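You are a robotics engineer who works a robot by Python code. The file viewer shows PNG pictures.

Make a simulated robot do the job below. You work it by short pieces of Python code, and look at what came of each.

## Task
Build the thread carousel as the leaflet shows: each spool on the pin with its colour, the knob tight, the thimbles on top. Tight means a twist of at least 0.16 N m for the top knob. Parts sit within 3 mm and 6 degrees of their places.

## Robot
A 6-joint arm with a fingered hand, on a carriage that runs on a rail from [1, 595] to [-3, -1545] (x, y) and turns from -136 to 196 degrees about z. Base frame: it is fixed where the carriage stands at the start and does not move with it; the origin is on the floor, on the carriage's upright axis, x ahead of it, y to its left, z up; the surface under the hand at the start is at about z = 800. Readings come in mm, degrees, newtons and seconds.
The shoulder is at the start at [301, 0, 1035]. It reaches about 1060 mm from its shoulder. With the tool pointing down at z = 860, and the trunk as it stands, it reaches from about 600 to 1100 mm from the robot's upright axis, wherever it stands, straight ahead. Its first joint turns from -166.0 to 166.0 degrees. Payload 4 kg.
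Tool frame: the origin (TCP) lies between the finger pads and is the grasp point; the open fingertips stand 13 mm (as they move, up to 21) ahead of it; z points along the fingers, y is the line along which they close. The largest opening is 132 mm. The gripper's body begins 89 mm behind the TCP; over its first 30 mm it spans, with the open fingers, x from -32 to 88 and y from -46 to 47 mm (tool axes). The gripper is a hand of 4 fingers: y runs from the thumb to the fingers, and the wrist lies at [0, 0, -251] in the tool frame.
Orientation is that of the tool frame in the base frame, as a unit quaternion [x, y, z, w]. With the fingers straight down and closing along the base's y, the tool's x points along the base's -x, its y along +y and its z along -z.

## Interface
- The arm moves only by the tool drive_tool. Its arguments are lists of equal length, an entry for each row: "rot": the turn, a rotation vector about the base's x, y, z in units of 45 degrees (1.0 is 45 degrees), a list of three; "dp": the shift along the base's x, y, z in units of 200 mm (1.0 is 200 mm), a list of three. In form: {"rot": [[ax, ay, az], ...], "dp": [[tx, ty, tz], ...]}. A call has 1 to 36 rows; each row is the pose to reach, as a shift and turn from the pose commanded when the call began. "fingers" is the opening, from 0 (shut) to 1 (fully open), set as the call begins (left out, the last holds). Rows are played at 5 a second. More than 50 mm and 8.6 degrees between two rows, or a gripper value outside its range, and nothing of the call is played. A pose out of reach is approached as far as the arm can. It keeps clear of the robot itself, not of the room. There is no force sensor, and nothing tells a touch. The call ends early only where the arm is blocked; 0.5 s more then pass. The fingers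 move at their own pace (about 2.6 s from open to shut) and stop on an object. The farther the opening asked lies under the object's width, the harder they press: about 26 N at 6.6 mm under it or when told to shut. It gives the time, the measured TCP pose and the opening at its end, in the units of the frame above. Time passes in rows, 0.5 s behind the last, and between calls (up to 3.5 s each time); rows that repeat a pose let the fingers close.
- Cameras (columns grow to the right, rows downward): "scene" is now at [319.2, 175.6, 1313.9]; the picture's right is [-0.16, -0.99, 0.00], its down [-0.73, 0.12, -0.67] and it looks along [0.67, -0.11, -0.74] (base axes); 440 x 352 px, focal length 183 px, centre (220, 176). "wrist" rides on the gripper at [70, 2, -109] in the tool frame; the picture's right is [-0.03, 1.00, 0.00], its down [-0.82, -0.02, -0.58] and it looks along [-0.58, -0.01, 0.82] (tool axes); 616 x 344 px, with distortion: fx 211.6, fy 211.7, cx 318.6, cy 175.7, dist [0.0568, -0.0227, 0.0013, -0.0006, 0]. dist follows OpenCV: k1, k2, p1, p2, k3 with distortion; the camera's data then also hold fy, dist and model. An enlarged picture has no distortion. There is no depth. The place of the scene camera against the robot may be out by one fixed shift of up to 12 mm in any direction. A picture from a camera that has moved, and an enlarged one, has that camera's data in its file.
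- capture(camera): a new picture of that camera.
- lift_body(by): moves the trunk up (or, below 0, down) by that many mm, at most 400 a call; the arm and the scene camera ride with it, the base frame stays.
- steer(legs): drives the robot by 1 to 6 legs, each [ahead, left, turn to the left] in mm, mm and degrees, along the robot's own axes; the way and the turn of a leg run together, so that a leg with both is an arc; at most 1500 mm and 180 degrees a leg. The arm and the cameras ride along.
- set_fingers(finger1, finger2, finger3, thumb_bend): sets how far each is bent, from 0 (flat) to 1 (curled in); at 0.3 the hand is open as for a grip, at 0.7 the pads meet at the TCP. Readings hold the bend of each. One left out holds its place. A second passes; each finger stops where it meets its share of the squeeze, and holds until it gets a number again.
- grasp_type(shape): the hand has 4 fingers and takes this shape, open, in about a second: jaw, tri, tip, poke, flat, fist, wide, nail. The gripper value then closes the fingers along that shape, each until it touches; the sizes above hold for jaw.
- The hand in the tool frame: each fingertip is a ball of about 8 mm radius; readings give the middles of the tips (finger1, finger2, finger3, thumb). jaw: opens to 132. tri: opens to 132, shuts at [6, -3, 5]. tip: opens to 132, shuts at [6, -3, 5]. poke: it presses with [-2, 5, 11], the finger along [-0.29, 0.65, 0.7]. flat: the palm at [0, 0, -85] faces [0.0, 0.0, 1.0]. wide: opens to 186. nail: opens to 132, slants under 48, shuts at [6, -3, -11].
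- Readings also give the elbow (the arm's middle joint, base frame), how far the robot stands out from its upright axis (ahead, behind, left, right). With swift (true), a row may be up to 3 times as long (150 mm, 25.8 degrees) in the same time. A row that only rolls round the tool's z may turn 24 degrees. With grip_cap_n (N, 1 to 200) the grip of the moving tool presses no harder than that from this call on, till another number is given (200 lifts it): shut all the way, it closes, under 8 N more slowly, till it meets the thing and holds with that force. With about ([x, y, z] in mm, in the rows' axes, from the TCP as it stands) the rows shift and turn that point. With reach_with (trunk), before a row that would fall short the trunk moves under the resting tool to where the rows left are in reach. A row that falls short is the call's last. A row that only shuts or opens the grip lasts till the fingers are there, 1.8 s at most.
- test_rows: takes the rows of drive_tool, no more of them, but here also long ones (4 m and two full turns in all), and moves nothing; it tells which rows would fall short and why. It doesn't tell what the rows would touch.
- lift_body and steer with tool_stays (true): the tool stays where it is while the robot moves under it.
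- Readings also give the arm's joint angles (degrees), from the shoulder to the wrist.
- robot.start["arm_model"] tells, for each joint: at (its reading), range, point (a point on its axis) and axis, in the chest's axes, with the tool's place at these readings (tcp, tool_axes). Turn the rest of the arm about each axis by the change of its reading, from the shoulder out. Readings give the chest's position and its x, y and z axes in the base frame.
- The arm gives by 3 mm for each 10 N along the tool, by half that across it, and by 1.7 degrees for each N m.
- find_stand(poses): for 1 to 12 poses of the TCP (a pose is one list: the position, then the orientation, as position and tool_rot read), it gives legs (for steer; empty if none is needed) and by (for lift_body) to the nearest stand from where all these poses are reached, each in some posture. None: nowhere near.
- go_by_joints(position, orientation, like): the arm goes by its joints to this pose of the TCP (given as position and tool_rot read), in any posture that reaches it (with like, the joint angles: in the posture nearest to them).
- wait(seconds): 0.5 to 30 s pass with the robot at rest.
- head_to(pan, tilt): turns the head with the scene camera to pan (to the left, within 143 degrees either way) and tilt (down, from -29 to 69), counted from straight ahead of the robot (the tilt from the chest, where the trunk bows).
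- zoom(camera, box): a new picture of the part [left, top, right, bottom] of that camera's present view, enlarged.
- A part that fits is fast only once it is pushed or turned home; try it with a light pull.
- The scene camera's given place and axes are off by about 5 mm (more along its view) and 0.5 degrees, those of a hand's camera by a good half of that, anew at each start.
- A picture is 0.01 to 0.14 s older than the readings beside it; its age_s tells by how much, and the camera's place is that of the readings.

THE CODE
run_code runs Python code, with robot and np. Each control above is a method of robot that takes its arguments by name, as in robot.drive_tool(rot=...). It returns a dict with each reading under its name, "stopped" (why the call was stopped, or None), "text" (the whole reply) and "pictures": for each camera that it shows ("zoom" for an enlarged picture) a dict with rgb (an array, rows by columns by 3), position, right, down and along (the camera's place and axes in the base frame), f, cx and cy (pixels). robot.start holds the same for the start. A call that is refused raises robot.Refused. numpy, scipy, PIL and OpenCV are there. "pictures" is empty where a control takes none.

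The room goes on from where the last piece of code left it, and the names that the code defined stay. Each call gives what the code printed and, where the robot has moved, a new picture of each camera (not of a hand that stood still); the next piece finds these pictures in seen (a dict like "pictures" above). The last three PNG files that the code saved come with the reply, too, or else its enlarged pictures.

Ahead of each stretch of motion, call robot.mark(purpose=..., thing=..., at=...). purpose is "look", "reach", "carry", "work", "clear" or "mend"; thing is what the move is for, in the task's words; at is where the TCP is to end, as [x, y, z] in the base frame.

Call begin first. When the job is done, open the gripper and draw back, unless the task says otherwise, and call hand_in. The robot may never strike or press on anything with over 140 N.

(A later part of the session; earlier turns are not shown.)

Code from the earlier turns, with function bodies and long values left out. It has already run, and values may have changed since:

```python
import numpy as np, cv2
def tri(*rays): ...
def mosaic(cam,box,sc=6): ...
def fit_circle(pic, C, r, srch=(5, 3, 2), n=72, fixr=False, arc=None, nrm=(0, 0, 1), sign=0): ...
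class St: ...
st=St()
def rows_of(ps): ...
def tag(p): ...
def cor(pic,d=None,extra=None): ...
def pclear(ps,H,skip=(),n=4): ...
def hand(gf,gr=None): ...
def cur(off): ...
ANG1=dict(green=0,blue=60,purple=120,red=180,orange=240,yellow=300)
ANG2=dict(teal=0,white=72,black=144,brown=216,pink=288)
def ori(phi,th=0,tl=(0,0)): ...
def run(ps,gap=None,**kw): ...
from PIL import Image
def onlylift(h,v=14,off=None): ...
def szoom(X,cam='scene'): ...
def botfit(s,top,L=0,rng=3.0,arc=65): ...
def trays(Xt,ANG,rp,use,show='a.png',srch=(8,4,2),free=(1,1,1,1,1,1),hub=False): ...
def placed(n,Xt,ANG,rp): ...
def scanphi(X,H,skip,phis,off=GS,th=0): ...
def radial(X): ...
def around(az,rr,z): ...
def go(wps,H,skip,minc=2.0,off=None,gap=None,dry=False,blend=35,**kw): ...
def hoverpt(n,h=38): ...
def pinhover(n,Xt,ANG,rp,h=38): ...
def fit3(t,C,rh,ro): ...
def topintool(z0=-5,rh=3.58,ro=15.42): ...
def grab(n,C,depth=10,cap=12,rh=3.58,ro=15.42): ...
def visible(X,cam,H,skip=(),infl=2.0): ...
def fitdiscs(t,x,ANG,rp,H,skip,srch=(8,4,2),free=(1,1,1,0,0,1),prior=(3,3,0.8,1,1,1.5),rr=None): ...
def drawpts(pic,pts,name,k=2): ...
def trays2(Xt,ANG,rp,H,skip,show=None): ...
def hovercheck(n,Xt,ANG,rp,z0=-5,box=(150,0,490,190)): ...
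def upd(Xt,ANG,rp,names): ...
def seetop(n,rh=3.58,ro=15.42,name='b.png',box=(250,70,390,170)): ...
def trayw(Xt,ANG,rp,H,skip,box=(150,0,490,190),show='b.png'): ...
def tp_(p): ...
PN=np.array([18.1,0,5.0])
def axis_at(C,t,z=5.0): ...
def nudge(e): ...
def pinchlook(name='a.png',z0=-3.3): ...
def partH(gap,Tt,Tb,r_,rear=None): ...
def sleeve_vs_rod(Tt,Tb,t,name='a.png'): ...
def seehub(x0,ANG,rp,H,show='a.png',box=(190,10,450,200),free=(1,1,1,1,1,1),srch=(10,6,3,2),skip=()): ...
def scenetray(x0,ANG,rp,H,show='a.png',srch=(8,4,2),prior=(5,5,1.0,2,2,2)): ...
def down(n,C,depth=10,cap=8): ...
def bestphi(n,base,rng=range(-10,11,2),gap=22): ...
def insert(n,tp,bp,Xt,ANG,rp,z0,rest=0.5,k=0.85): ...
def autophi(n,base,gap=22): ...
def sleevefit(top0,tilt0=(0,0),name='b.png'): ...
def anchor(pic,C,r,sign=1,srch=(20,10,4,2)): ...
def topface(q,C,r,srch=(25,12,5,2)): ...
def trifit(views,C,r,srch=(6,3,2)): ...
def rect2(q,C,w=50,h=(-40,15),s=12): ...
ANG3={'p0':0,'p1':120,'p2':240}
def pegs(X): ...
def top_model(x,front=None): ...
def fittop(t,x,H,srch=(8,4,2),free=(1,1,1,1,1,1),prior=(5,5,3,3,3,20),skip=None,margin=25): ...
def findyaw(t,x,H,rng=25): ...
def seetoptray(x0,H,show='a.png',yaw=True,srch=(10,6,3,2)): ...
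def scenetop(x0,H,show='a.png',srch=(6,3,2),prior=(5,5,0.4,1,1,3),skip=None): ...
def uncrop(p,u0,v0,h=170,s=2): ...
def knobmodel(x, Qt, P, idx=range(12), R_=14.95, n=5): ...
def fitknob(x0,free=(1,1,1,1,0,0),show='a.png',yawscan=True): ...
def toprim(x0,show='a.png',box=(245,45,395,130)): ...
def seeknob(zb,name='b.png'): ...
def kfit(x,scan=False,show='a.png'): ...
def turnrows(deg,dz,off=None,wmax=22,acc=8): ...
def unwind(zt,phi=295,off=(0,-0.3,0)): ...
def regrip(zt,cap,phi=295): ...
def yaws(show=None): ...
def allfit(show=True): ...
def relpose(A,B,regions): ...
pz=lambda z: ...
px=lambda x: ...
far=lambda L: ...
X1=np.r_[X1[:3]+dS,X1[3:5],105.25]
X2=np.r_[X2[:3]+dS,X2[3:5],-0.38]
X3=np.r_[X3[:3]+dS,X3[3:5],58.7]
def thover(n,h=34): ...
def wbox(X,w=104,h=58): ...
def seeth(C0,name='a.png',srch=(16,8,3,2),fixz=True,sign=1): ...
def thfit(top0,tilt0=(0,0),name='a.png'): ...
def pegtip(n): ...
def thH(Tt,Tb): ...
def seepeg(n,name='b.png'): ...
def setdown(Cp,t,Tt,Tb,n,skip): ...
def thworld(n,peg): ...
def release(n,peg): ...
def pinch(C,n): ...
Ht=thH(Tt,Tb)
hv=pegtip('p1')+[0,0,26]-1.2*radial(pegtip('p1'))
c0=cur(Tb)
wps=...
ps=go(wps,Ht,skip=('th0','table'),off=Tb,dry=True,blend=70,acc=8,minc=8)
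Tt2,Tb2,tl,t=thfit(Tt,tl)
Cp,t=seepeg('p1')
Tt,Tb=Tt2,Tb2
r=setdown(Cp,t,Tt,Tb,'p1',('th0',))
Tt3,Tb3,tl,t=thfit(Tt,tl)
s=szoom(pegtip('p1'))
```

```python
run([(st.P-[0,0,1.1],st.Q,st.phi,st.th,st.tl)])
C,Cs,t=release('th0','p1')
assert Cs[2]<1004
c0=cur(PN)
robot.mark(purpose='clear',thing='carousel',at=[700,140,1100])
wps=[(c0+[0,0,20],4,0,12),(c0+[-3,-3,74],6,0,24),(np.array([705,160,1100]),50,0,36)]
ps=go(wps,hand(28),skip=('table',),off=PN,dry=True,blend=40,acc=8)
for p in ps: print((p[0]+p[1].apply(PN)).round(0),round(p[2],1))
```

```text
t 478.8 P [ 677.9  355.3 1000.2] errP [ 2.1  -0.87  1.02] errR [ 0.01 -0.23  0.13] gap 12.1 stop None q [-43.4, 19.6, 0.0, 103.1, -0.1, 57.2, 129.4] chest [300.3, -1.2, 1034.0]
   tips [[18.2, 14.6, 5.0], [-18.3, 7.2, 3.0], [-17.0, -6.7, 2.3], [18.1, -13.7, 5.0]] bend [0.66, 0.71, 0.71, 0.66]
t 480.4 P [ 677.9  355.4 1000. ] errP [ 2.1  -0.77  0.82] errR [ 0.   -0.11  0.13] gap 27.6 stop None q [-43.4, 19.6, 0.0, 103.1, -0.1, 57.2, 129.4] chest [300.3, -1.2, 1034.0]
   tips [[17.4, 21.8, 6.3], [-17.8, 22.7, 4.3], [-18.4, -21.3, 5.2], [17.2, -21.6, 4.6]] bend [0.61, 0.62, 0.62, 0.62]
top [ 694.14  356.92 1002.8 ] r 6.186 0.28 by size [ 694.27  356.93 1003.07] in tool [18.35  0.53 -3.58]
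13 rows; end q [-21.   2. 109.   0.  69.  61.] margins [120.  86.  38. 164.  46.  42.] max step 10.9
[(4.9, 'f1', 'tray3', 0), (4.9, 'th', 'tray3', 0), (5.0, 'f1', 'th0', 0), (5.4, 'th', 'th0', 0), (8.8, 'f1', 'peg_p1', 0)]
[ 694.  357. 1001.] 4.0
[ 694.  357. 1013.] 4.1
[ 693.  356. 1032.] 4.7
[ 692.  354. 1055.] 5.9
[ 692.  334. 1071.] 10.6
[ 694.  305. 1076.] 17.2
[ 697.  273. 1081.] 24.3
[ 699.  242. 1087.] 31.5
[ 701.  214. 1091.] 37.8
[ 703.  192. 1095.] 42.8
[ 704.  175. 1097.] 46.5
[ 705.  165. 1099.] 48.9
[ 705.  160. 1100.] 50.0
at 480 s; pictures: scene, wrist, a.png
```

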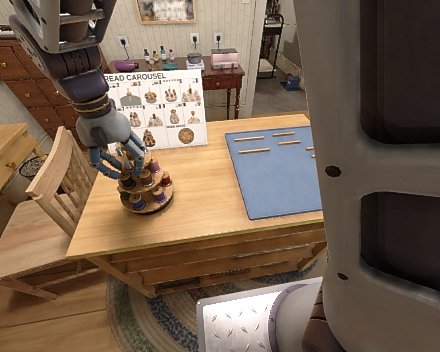

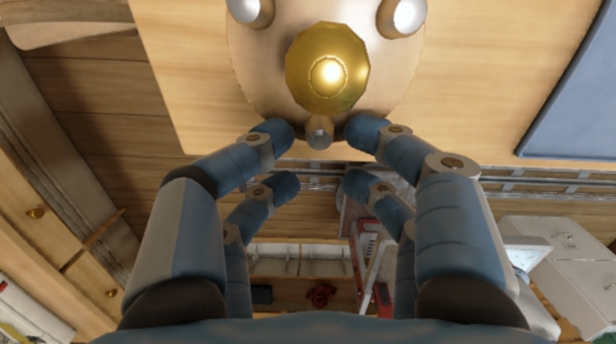

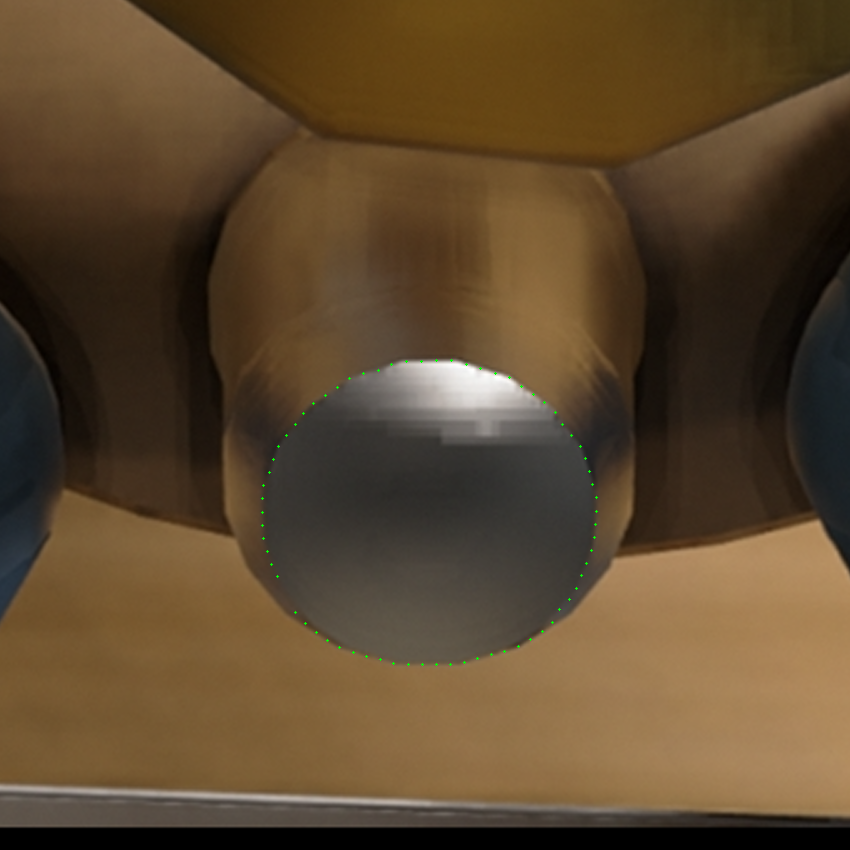

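```python
wps=[(c0+[0,0,20],4,0,13),(c0+[-3,-3,74],4,0,26),(np.array([715,170,1100]),4,0,36)]
robot.mark(purpose='clear',thing='carousel',at=(np.array([715,170,1100])-ori(4).apply(PN)).round(1).tolist())
ps=go(wps,hand(28),skip=('table',),off=PN,dry=True,blend=40,acc=8)
print(pclear(ps[3:],hand(80),skip=('table',),n=3))
r=run(ps,gap=110)
m=mosaic('scene',[85,62,215,225],sc=6); Image.fromarray(m['rgb']).resize((1170,1467),Image.LANCZOS).save('a.png')
MWf=mosaic('wrist',[20,40,240,260],sc=5); Image.fromarray(MWf['rgb']).save('b.png')
```

```text
12 rows; end q [-23.   4. 108.   0.  69. 109.] margins [120.  88.  39. 164.  46.  42.] max step 3.6
[(4.8, 'f1', 'tray3', 0), (4.8, 'th', 'tray3', 0), (5.0, 'f1', 'th0', 0), (5.4, 'th', 'th0', 0), (8.8, 'f1', 'peg_p1', 0)]
[(44.1, 'th', 'knob', 1), (47.8, 'f1', 'knob', 0), (55.6, 'th', 'th0', 0)]
t 483.1 P [ 697.2  168.4 1105.7] errP [ 0.26 -0.34  0.7 ] errR [ 0.12 -0.11  0.13] gap 110.4 stop None q [-23.0, 3.4, 0.0, 107.8, 0.0, 68.7, 108.9] chest [300.4, -1.2, 1034.0]
   tips [[18.4, 62.6, 4.8], [-18.0, 62.7, 6.4], [-17.9, -63.6, 6.3], [18.5, -63.2, 5.5]] bend [0.37, 0.37, 0.37, 0.37]
at 483 s; pictures: scene, wrist, a.png, b.png
```

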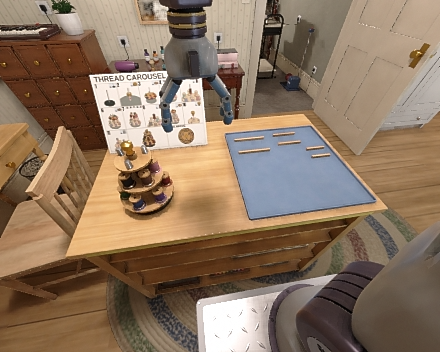

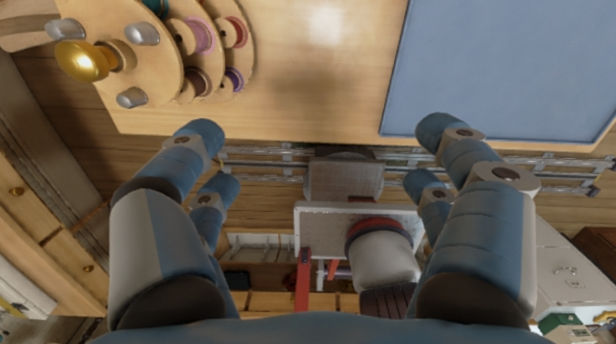

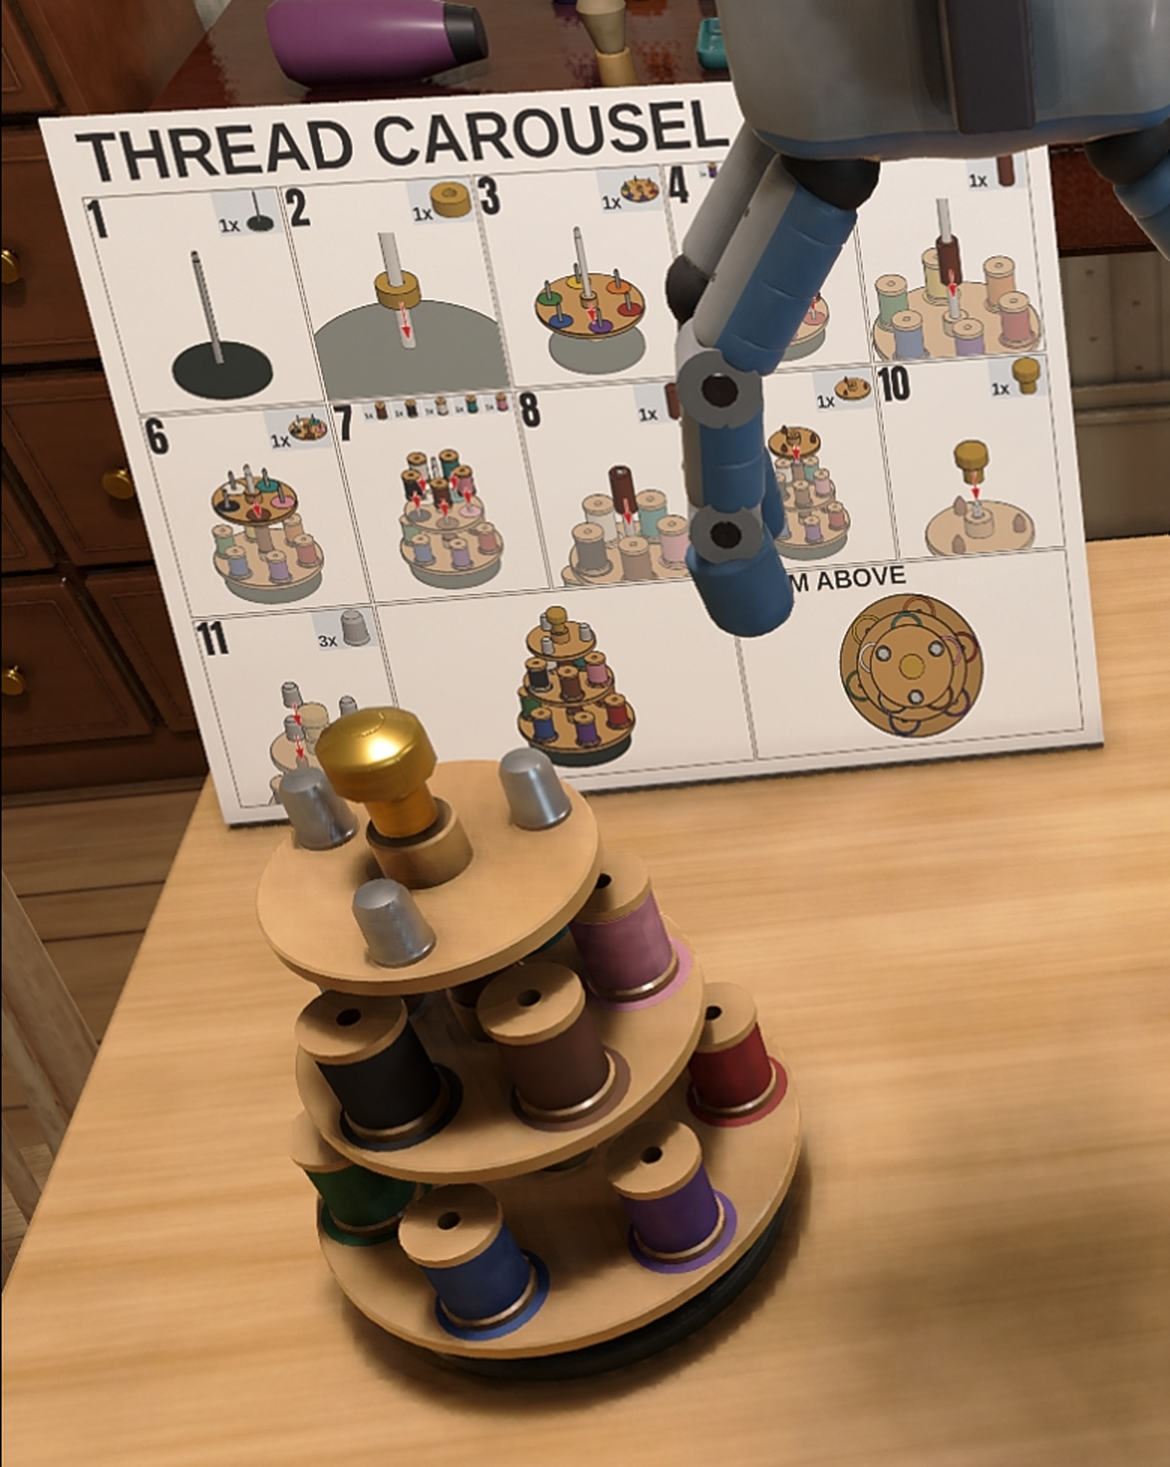

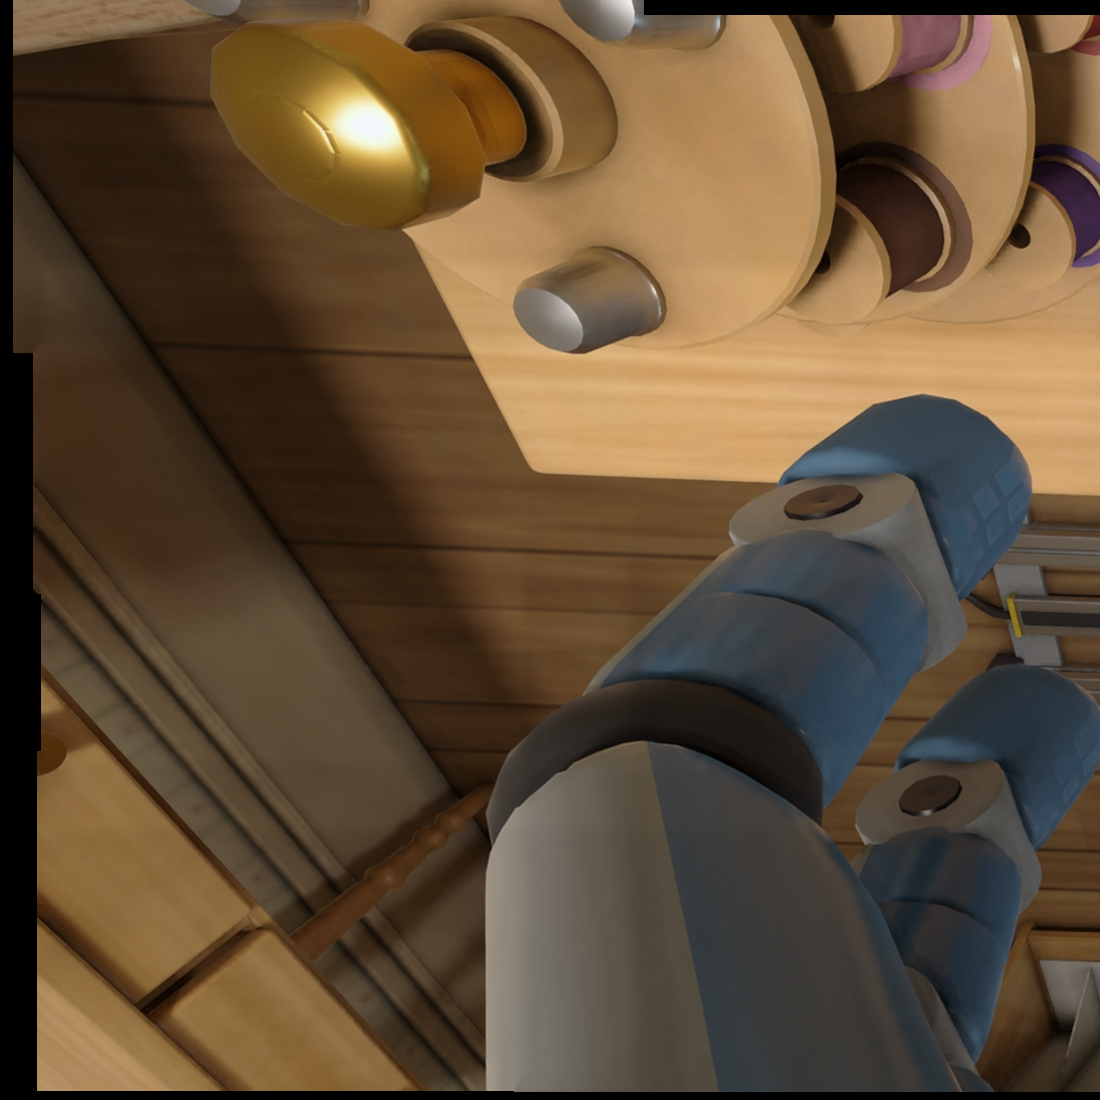

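```python
H1=hand(110)
x2f=trays2(X2,ANG2,45,H1,()); x1f=trays2(X1,ANG1,65,H1,())
s=szoom(X3[:3]+[0,0,15]); q=cor(s); MW2_=tag(mosaic('wrist',[20,0,280,130],sc=6)); qw=cor(MW2_); ps_=[];pw_=[]
for n in ANG3:
    P0=pegtip(n)+[0,0,5.3]
    Ca,ra,ea,pa=fit_circle(q,P0,6.17,srch=(6,3,2),fixr=True); Cb,rb,eb,pb=fit_circle(qw,P0,6.17,srch=(14,6,3,2),fixr=True)
    X,e=tri((q['position'],(Ca-q['position'])/np.linalg.norm(Ca-q['position'])),(qw['position'],(Cb-qw['position'])/np.linalg.norm(Cb-qw['position'])))
    print(n,'scene off',(Ca-P0).round(1),round(ea,2),'wrist off',(Cb-P0).round(1),round(eb,2),'both',(X-P0).round(1),e); ps_.append(pa); pw_.append(pb)
zb=seeknob(999.6,name='c.png')
drawpts(s,np.vstack(ps_),'a.png',2.5); drawpts(MW2_,np.vstack(pw_),'b.png',1)
```

```text
tray(scene) [733.37 356.52 913.1   -0.08  -0.13  -0.41] 0.12 144
tray(scene) [733.07 357.03 842.56  -0.03  -0.09 105.23] 0.11 165
p0 scene off [0.5 1.7 0. ] 0.16 wrist off [0.2 1.5 0. ] 0.22 both [0.2 1.5 0.2] [0.09, 0.09]
p1 scene off [0.9 1.  0. ] 0.16 wrist off [-0.2  0.6  0. ] 0.17 both [-0.   0.4  0.6] [0.25, 0.25]
p2 scene off [1. 1. 0.] 0.13 wrist off [0.7 0.3 0. ] 0.23 both [ 0.8  0.7 -0. ] [0.29, 0.29]
stem: lateral 1.99, bottom z (if on the axis) 999.47 0.16 | commanded bottom 1078.3
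at 483 s; pictures: c.png, a.png, b.png
```

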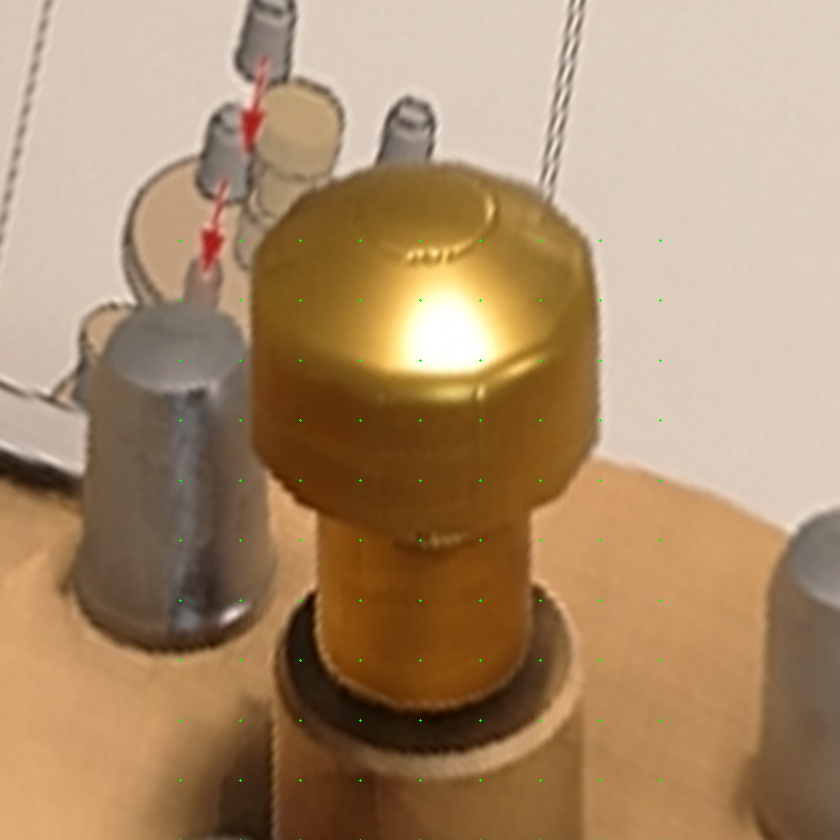

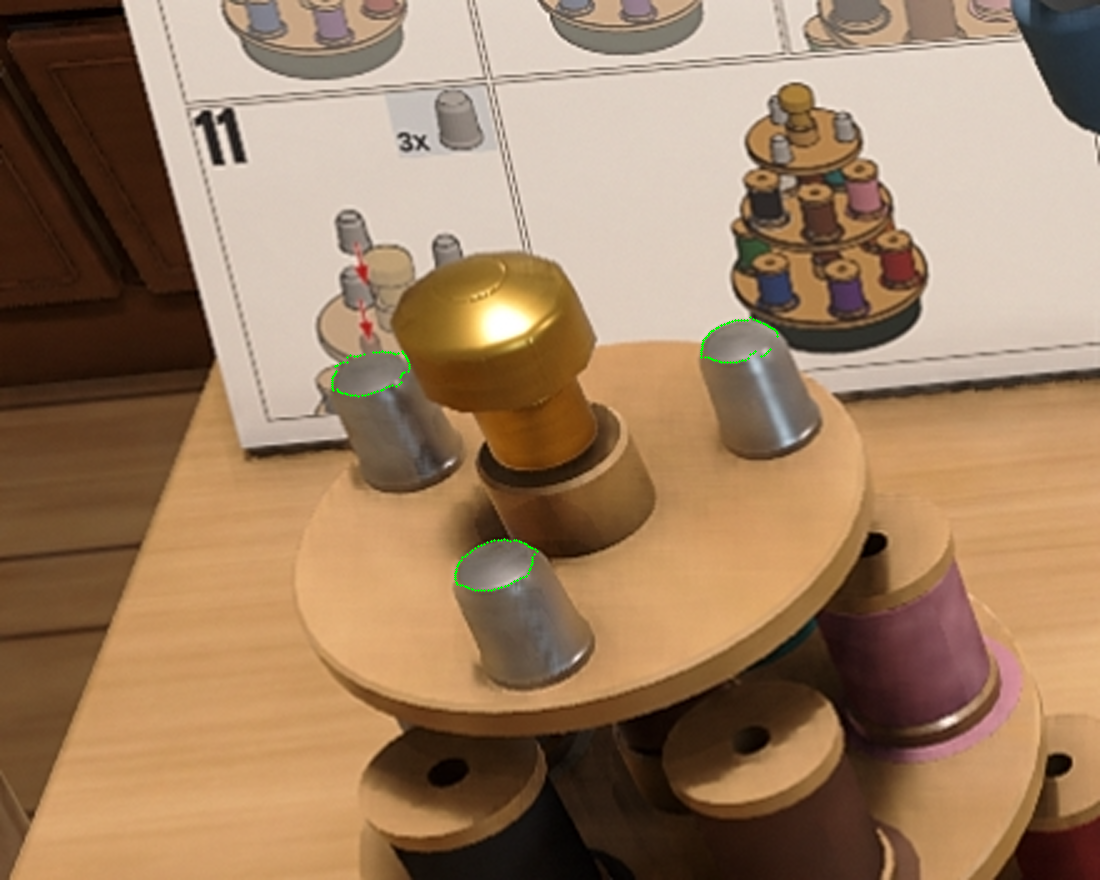

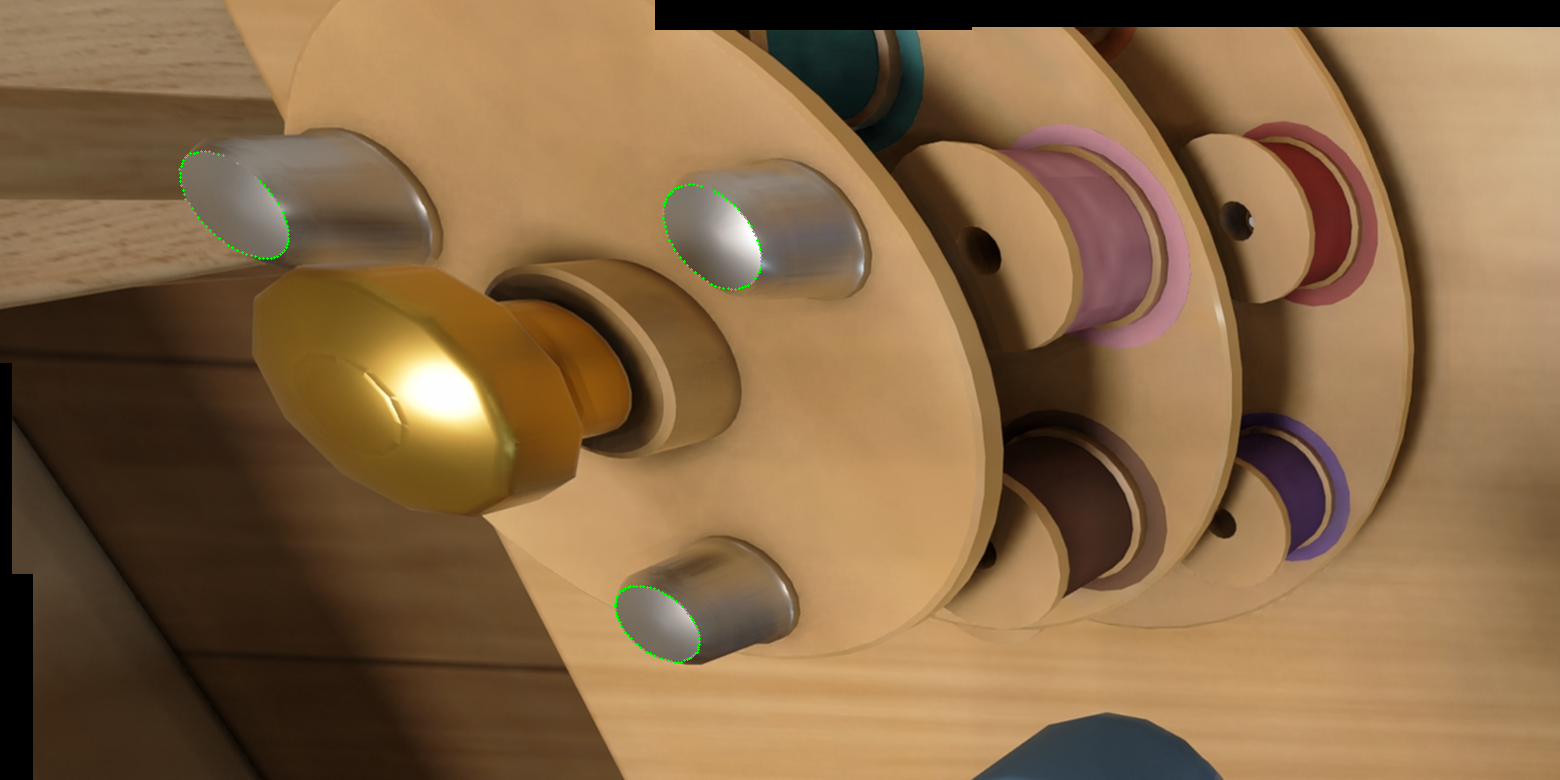

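Request:
hand_in()

```text
Handed in.
```

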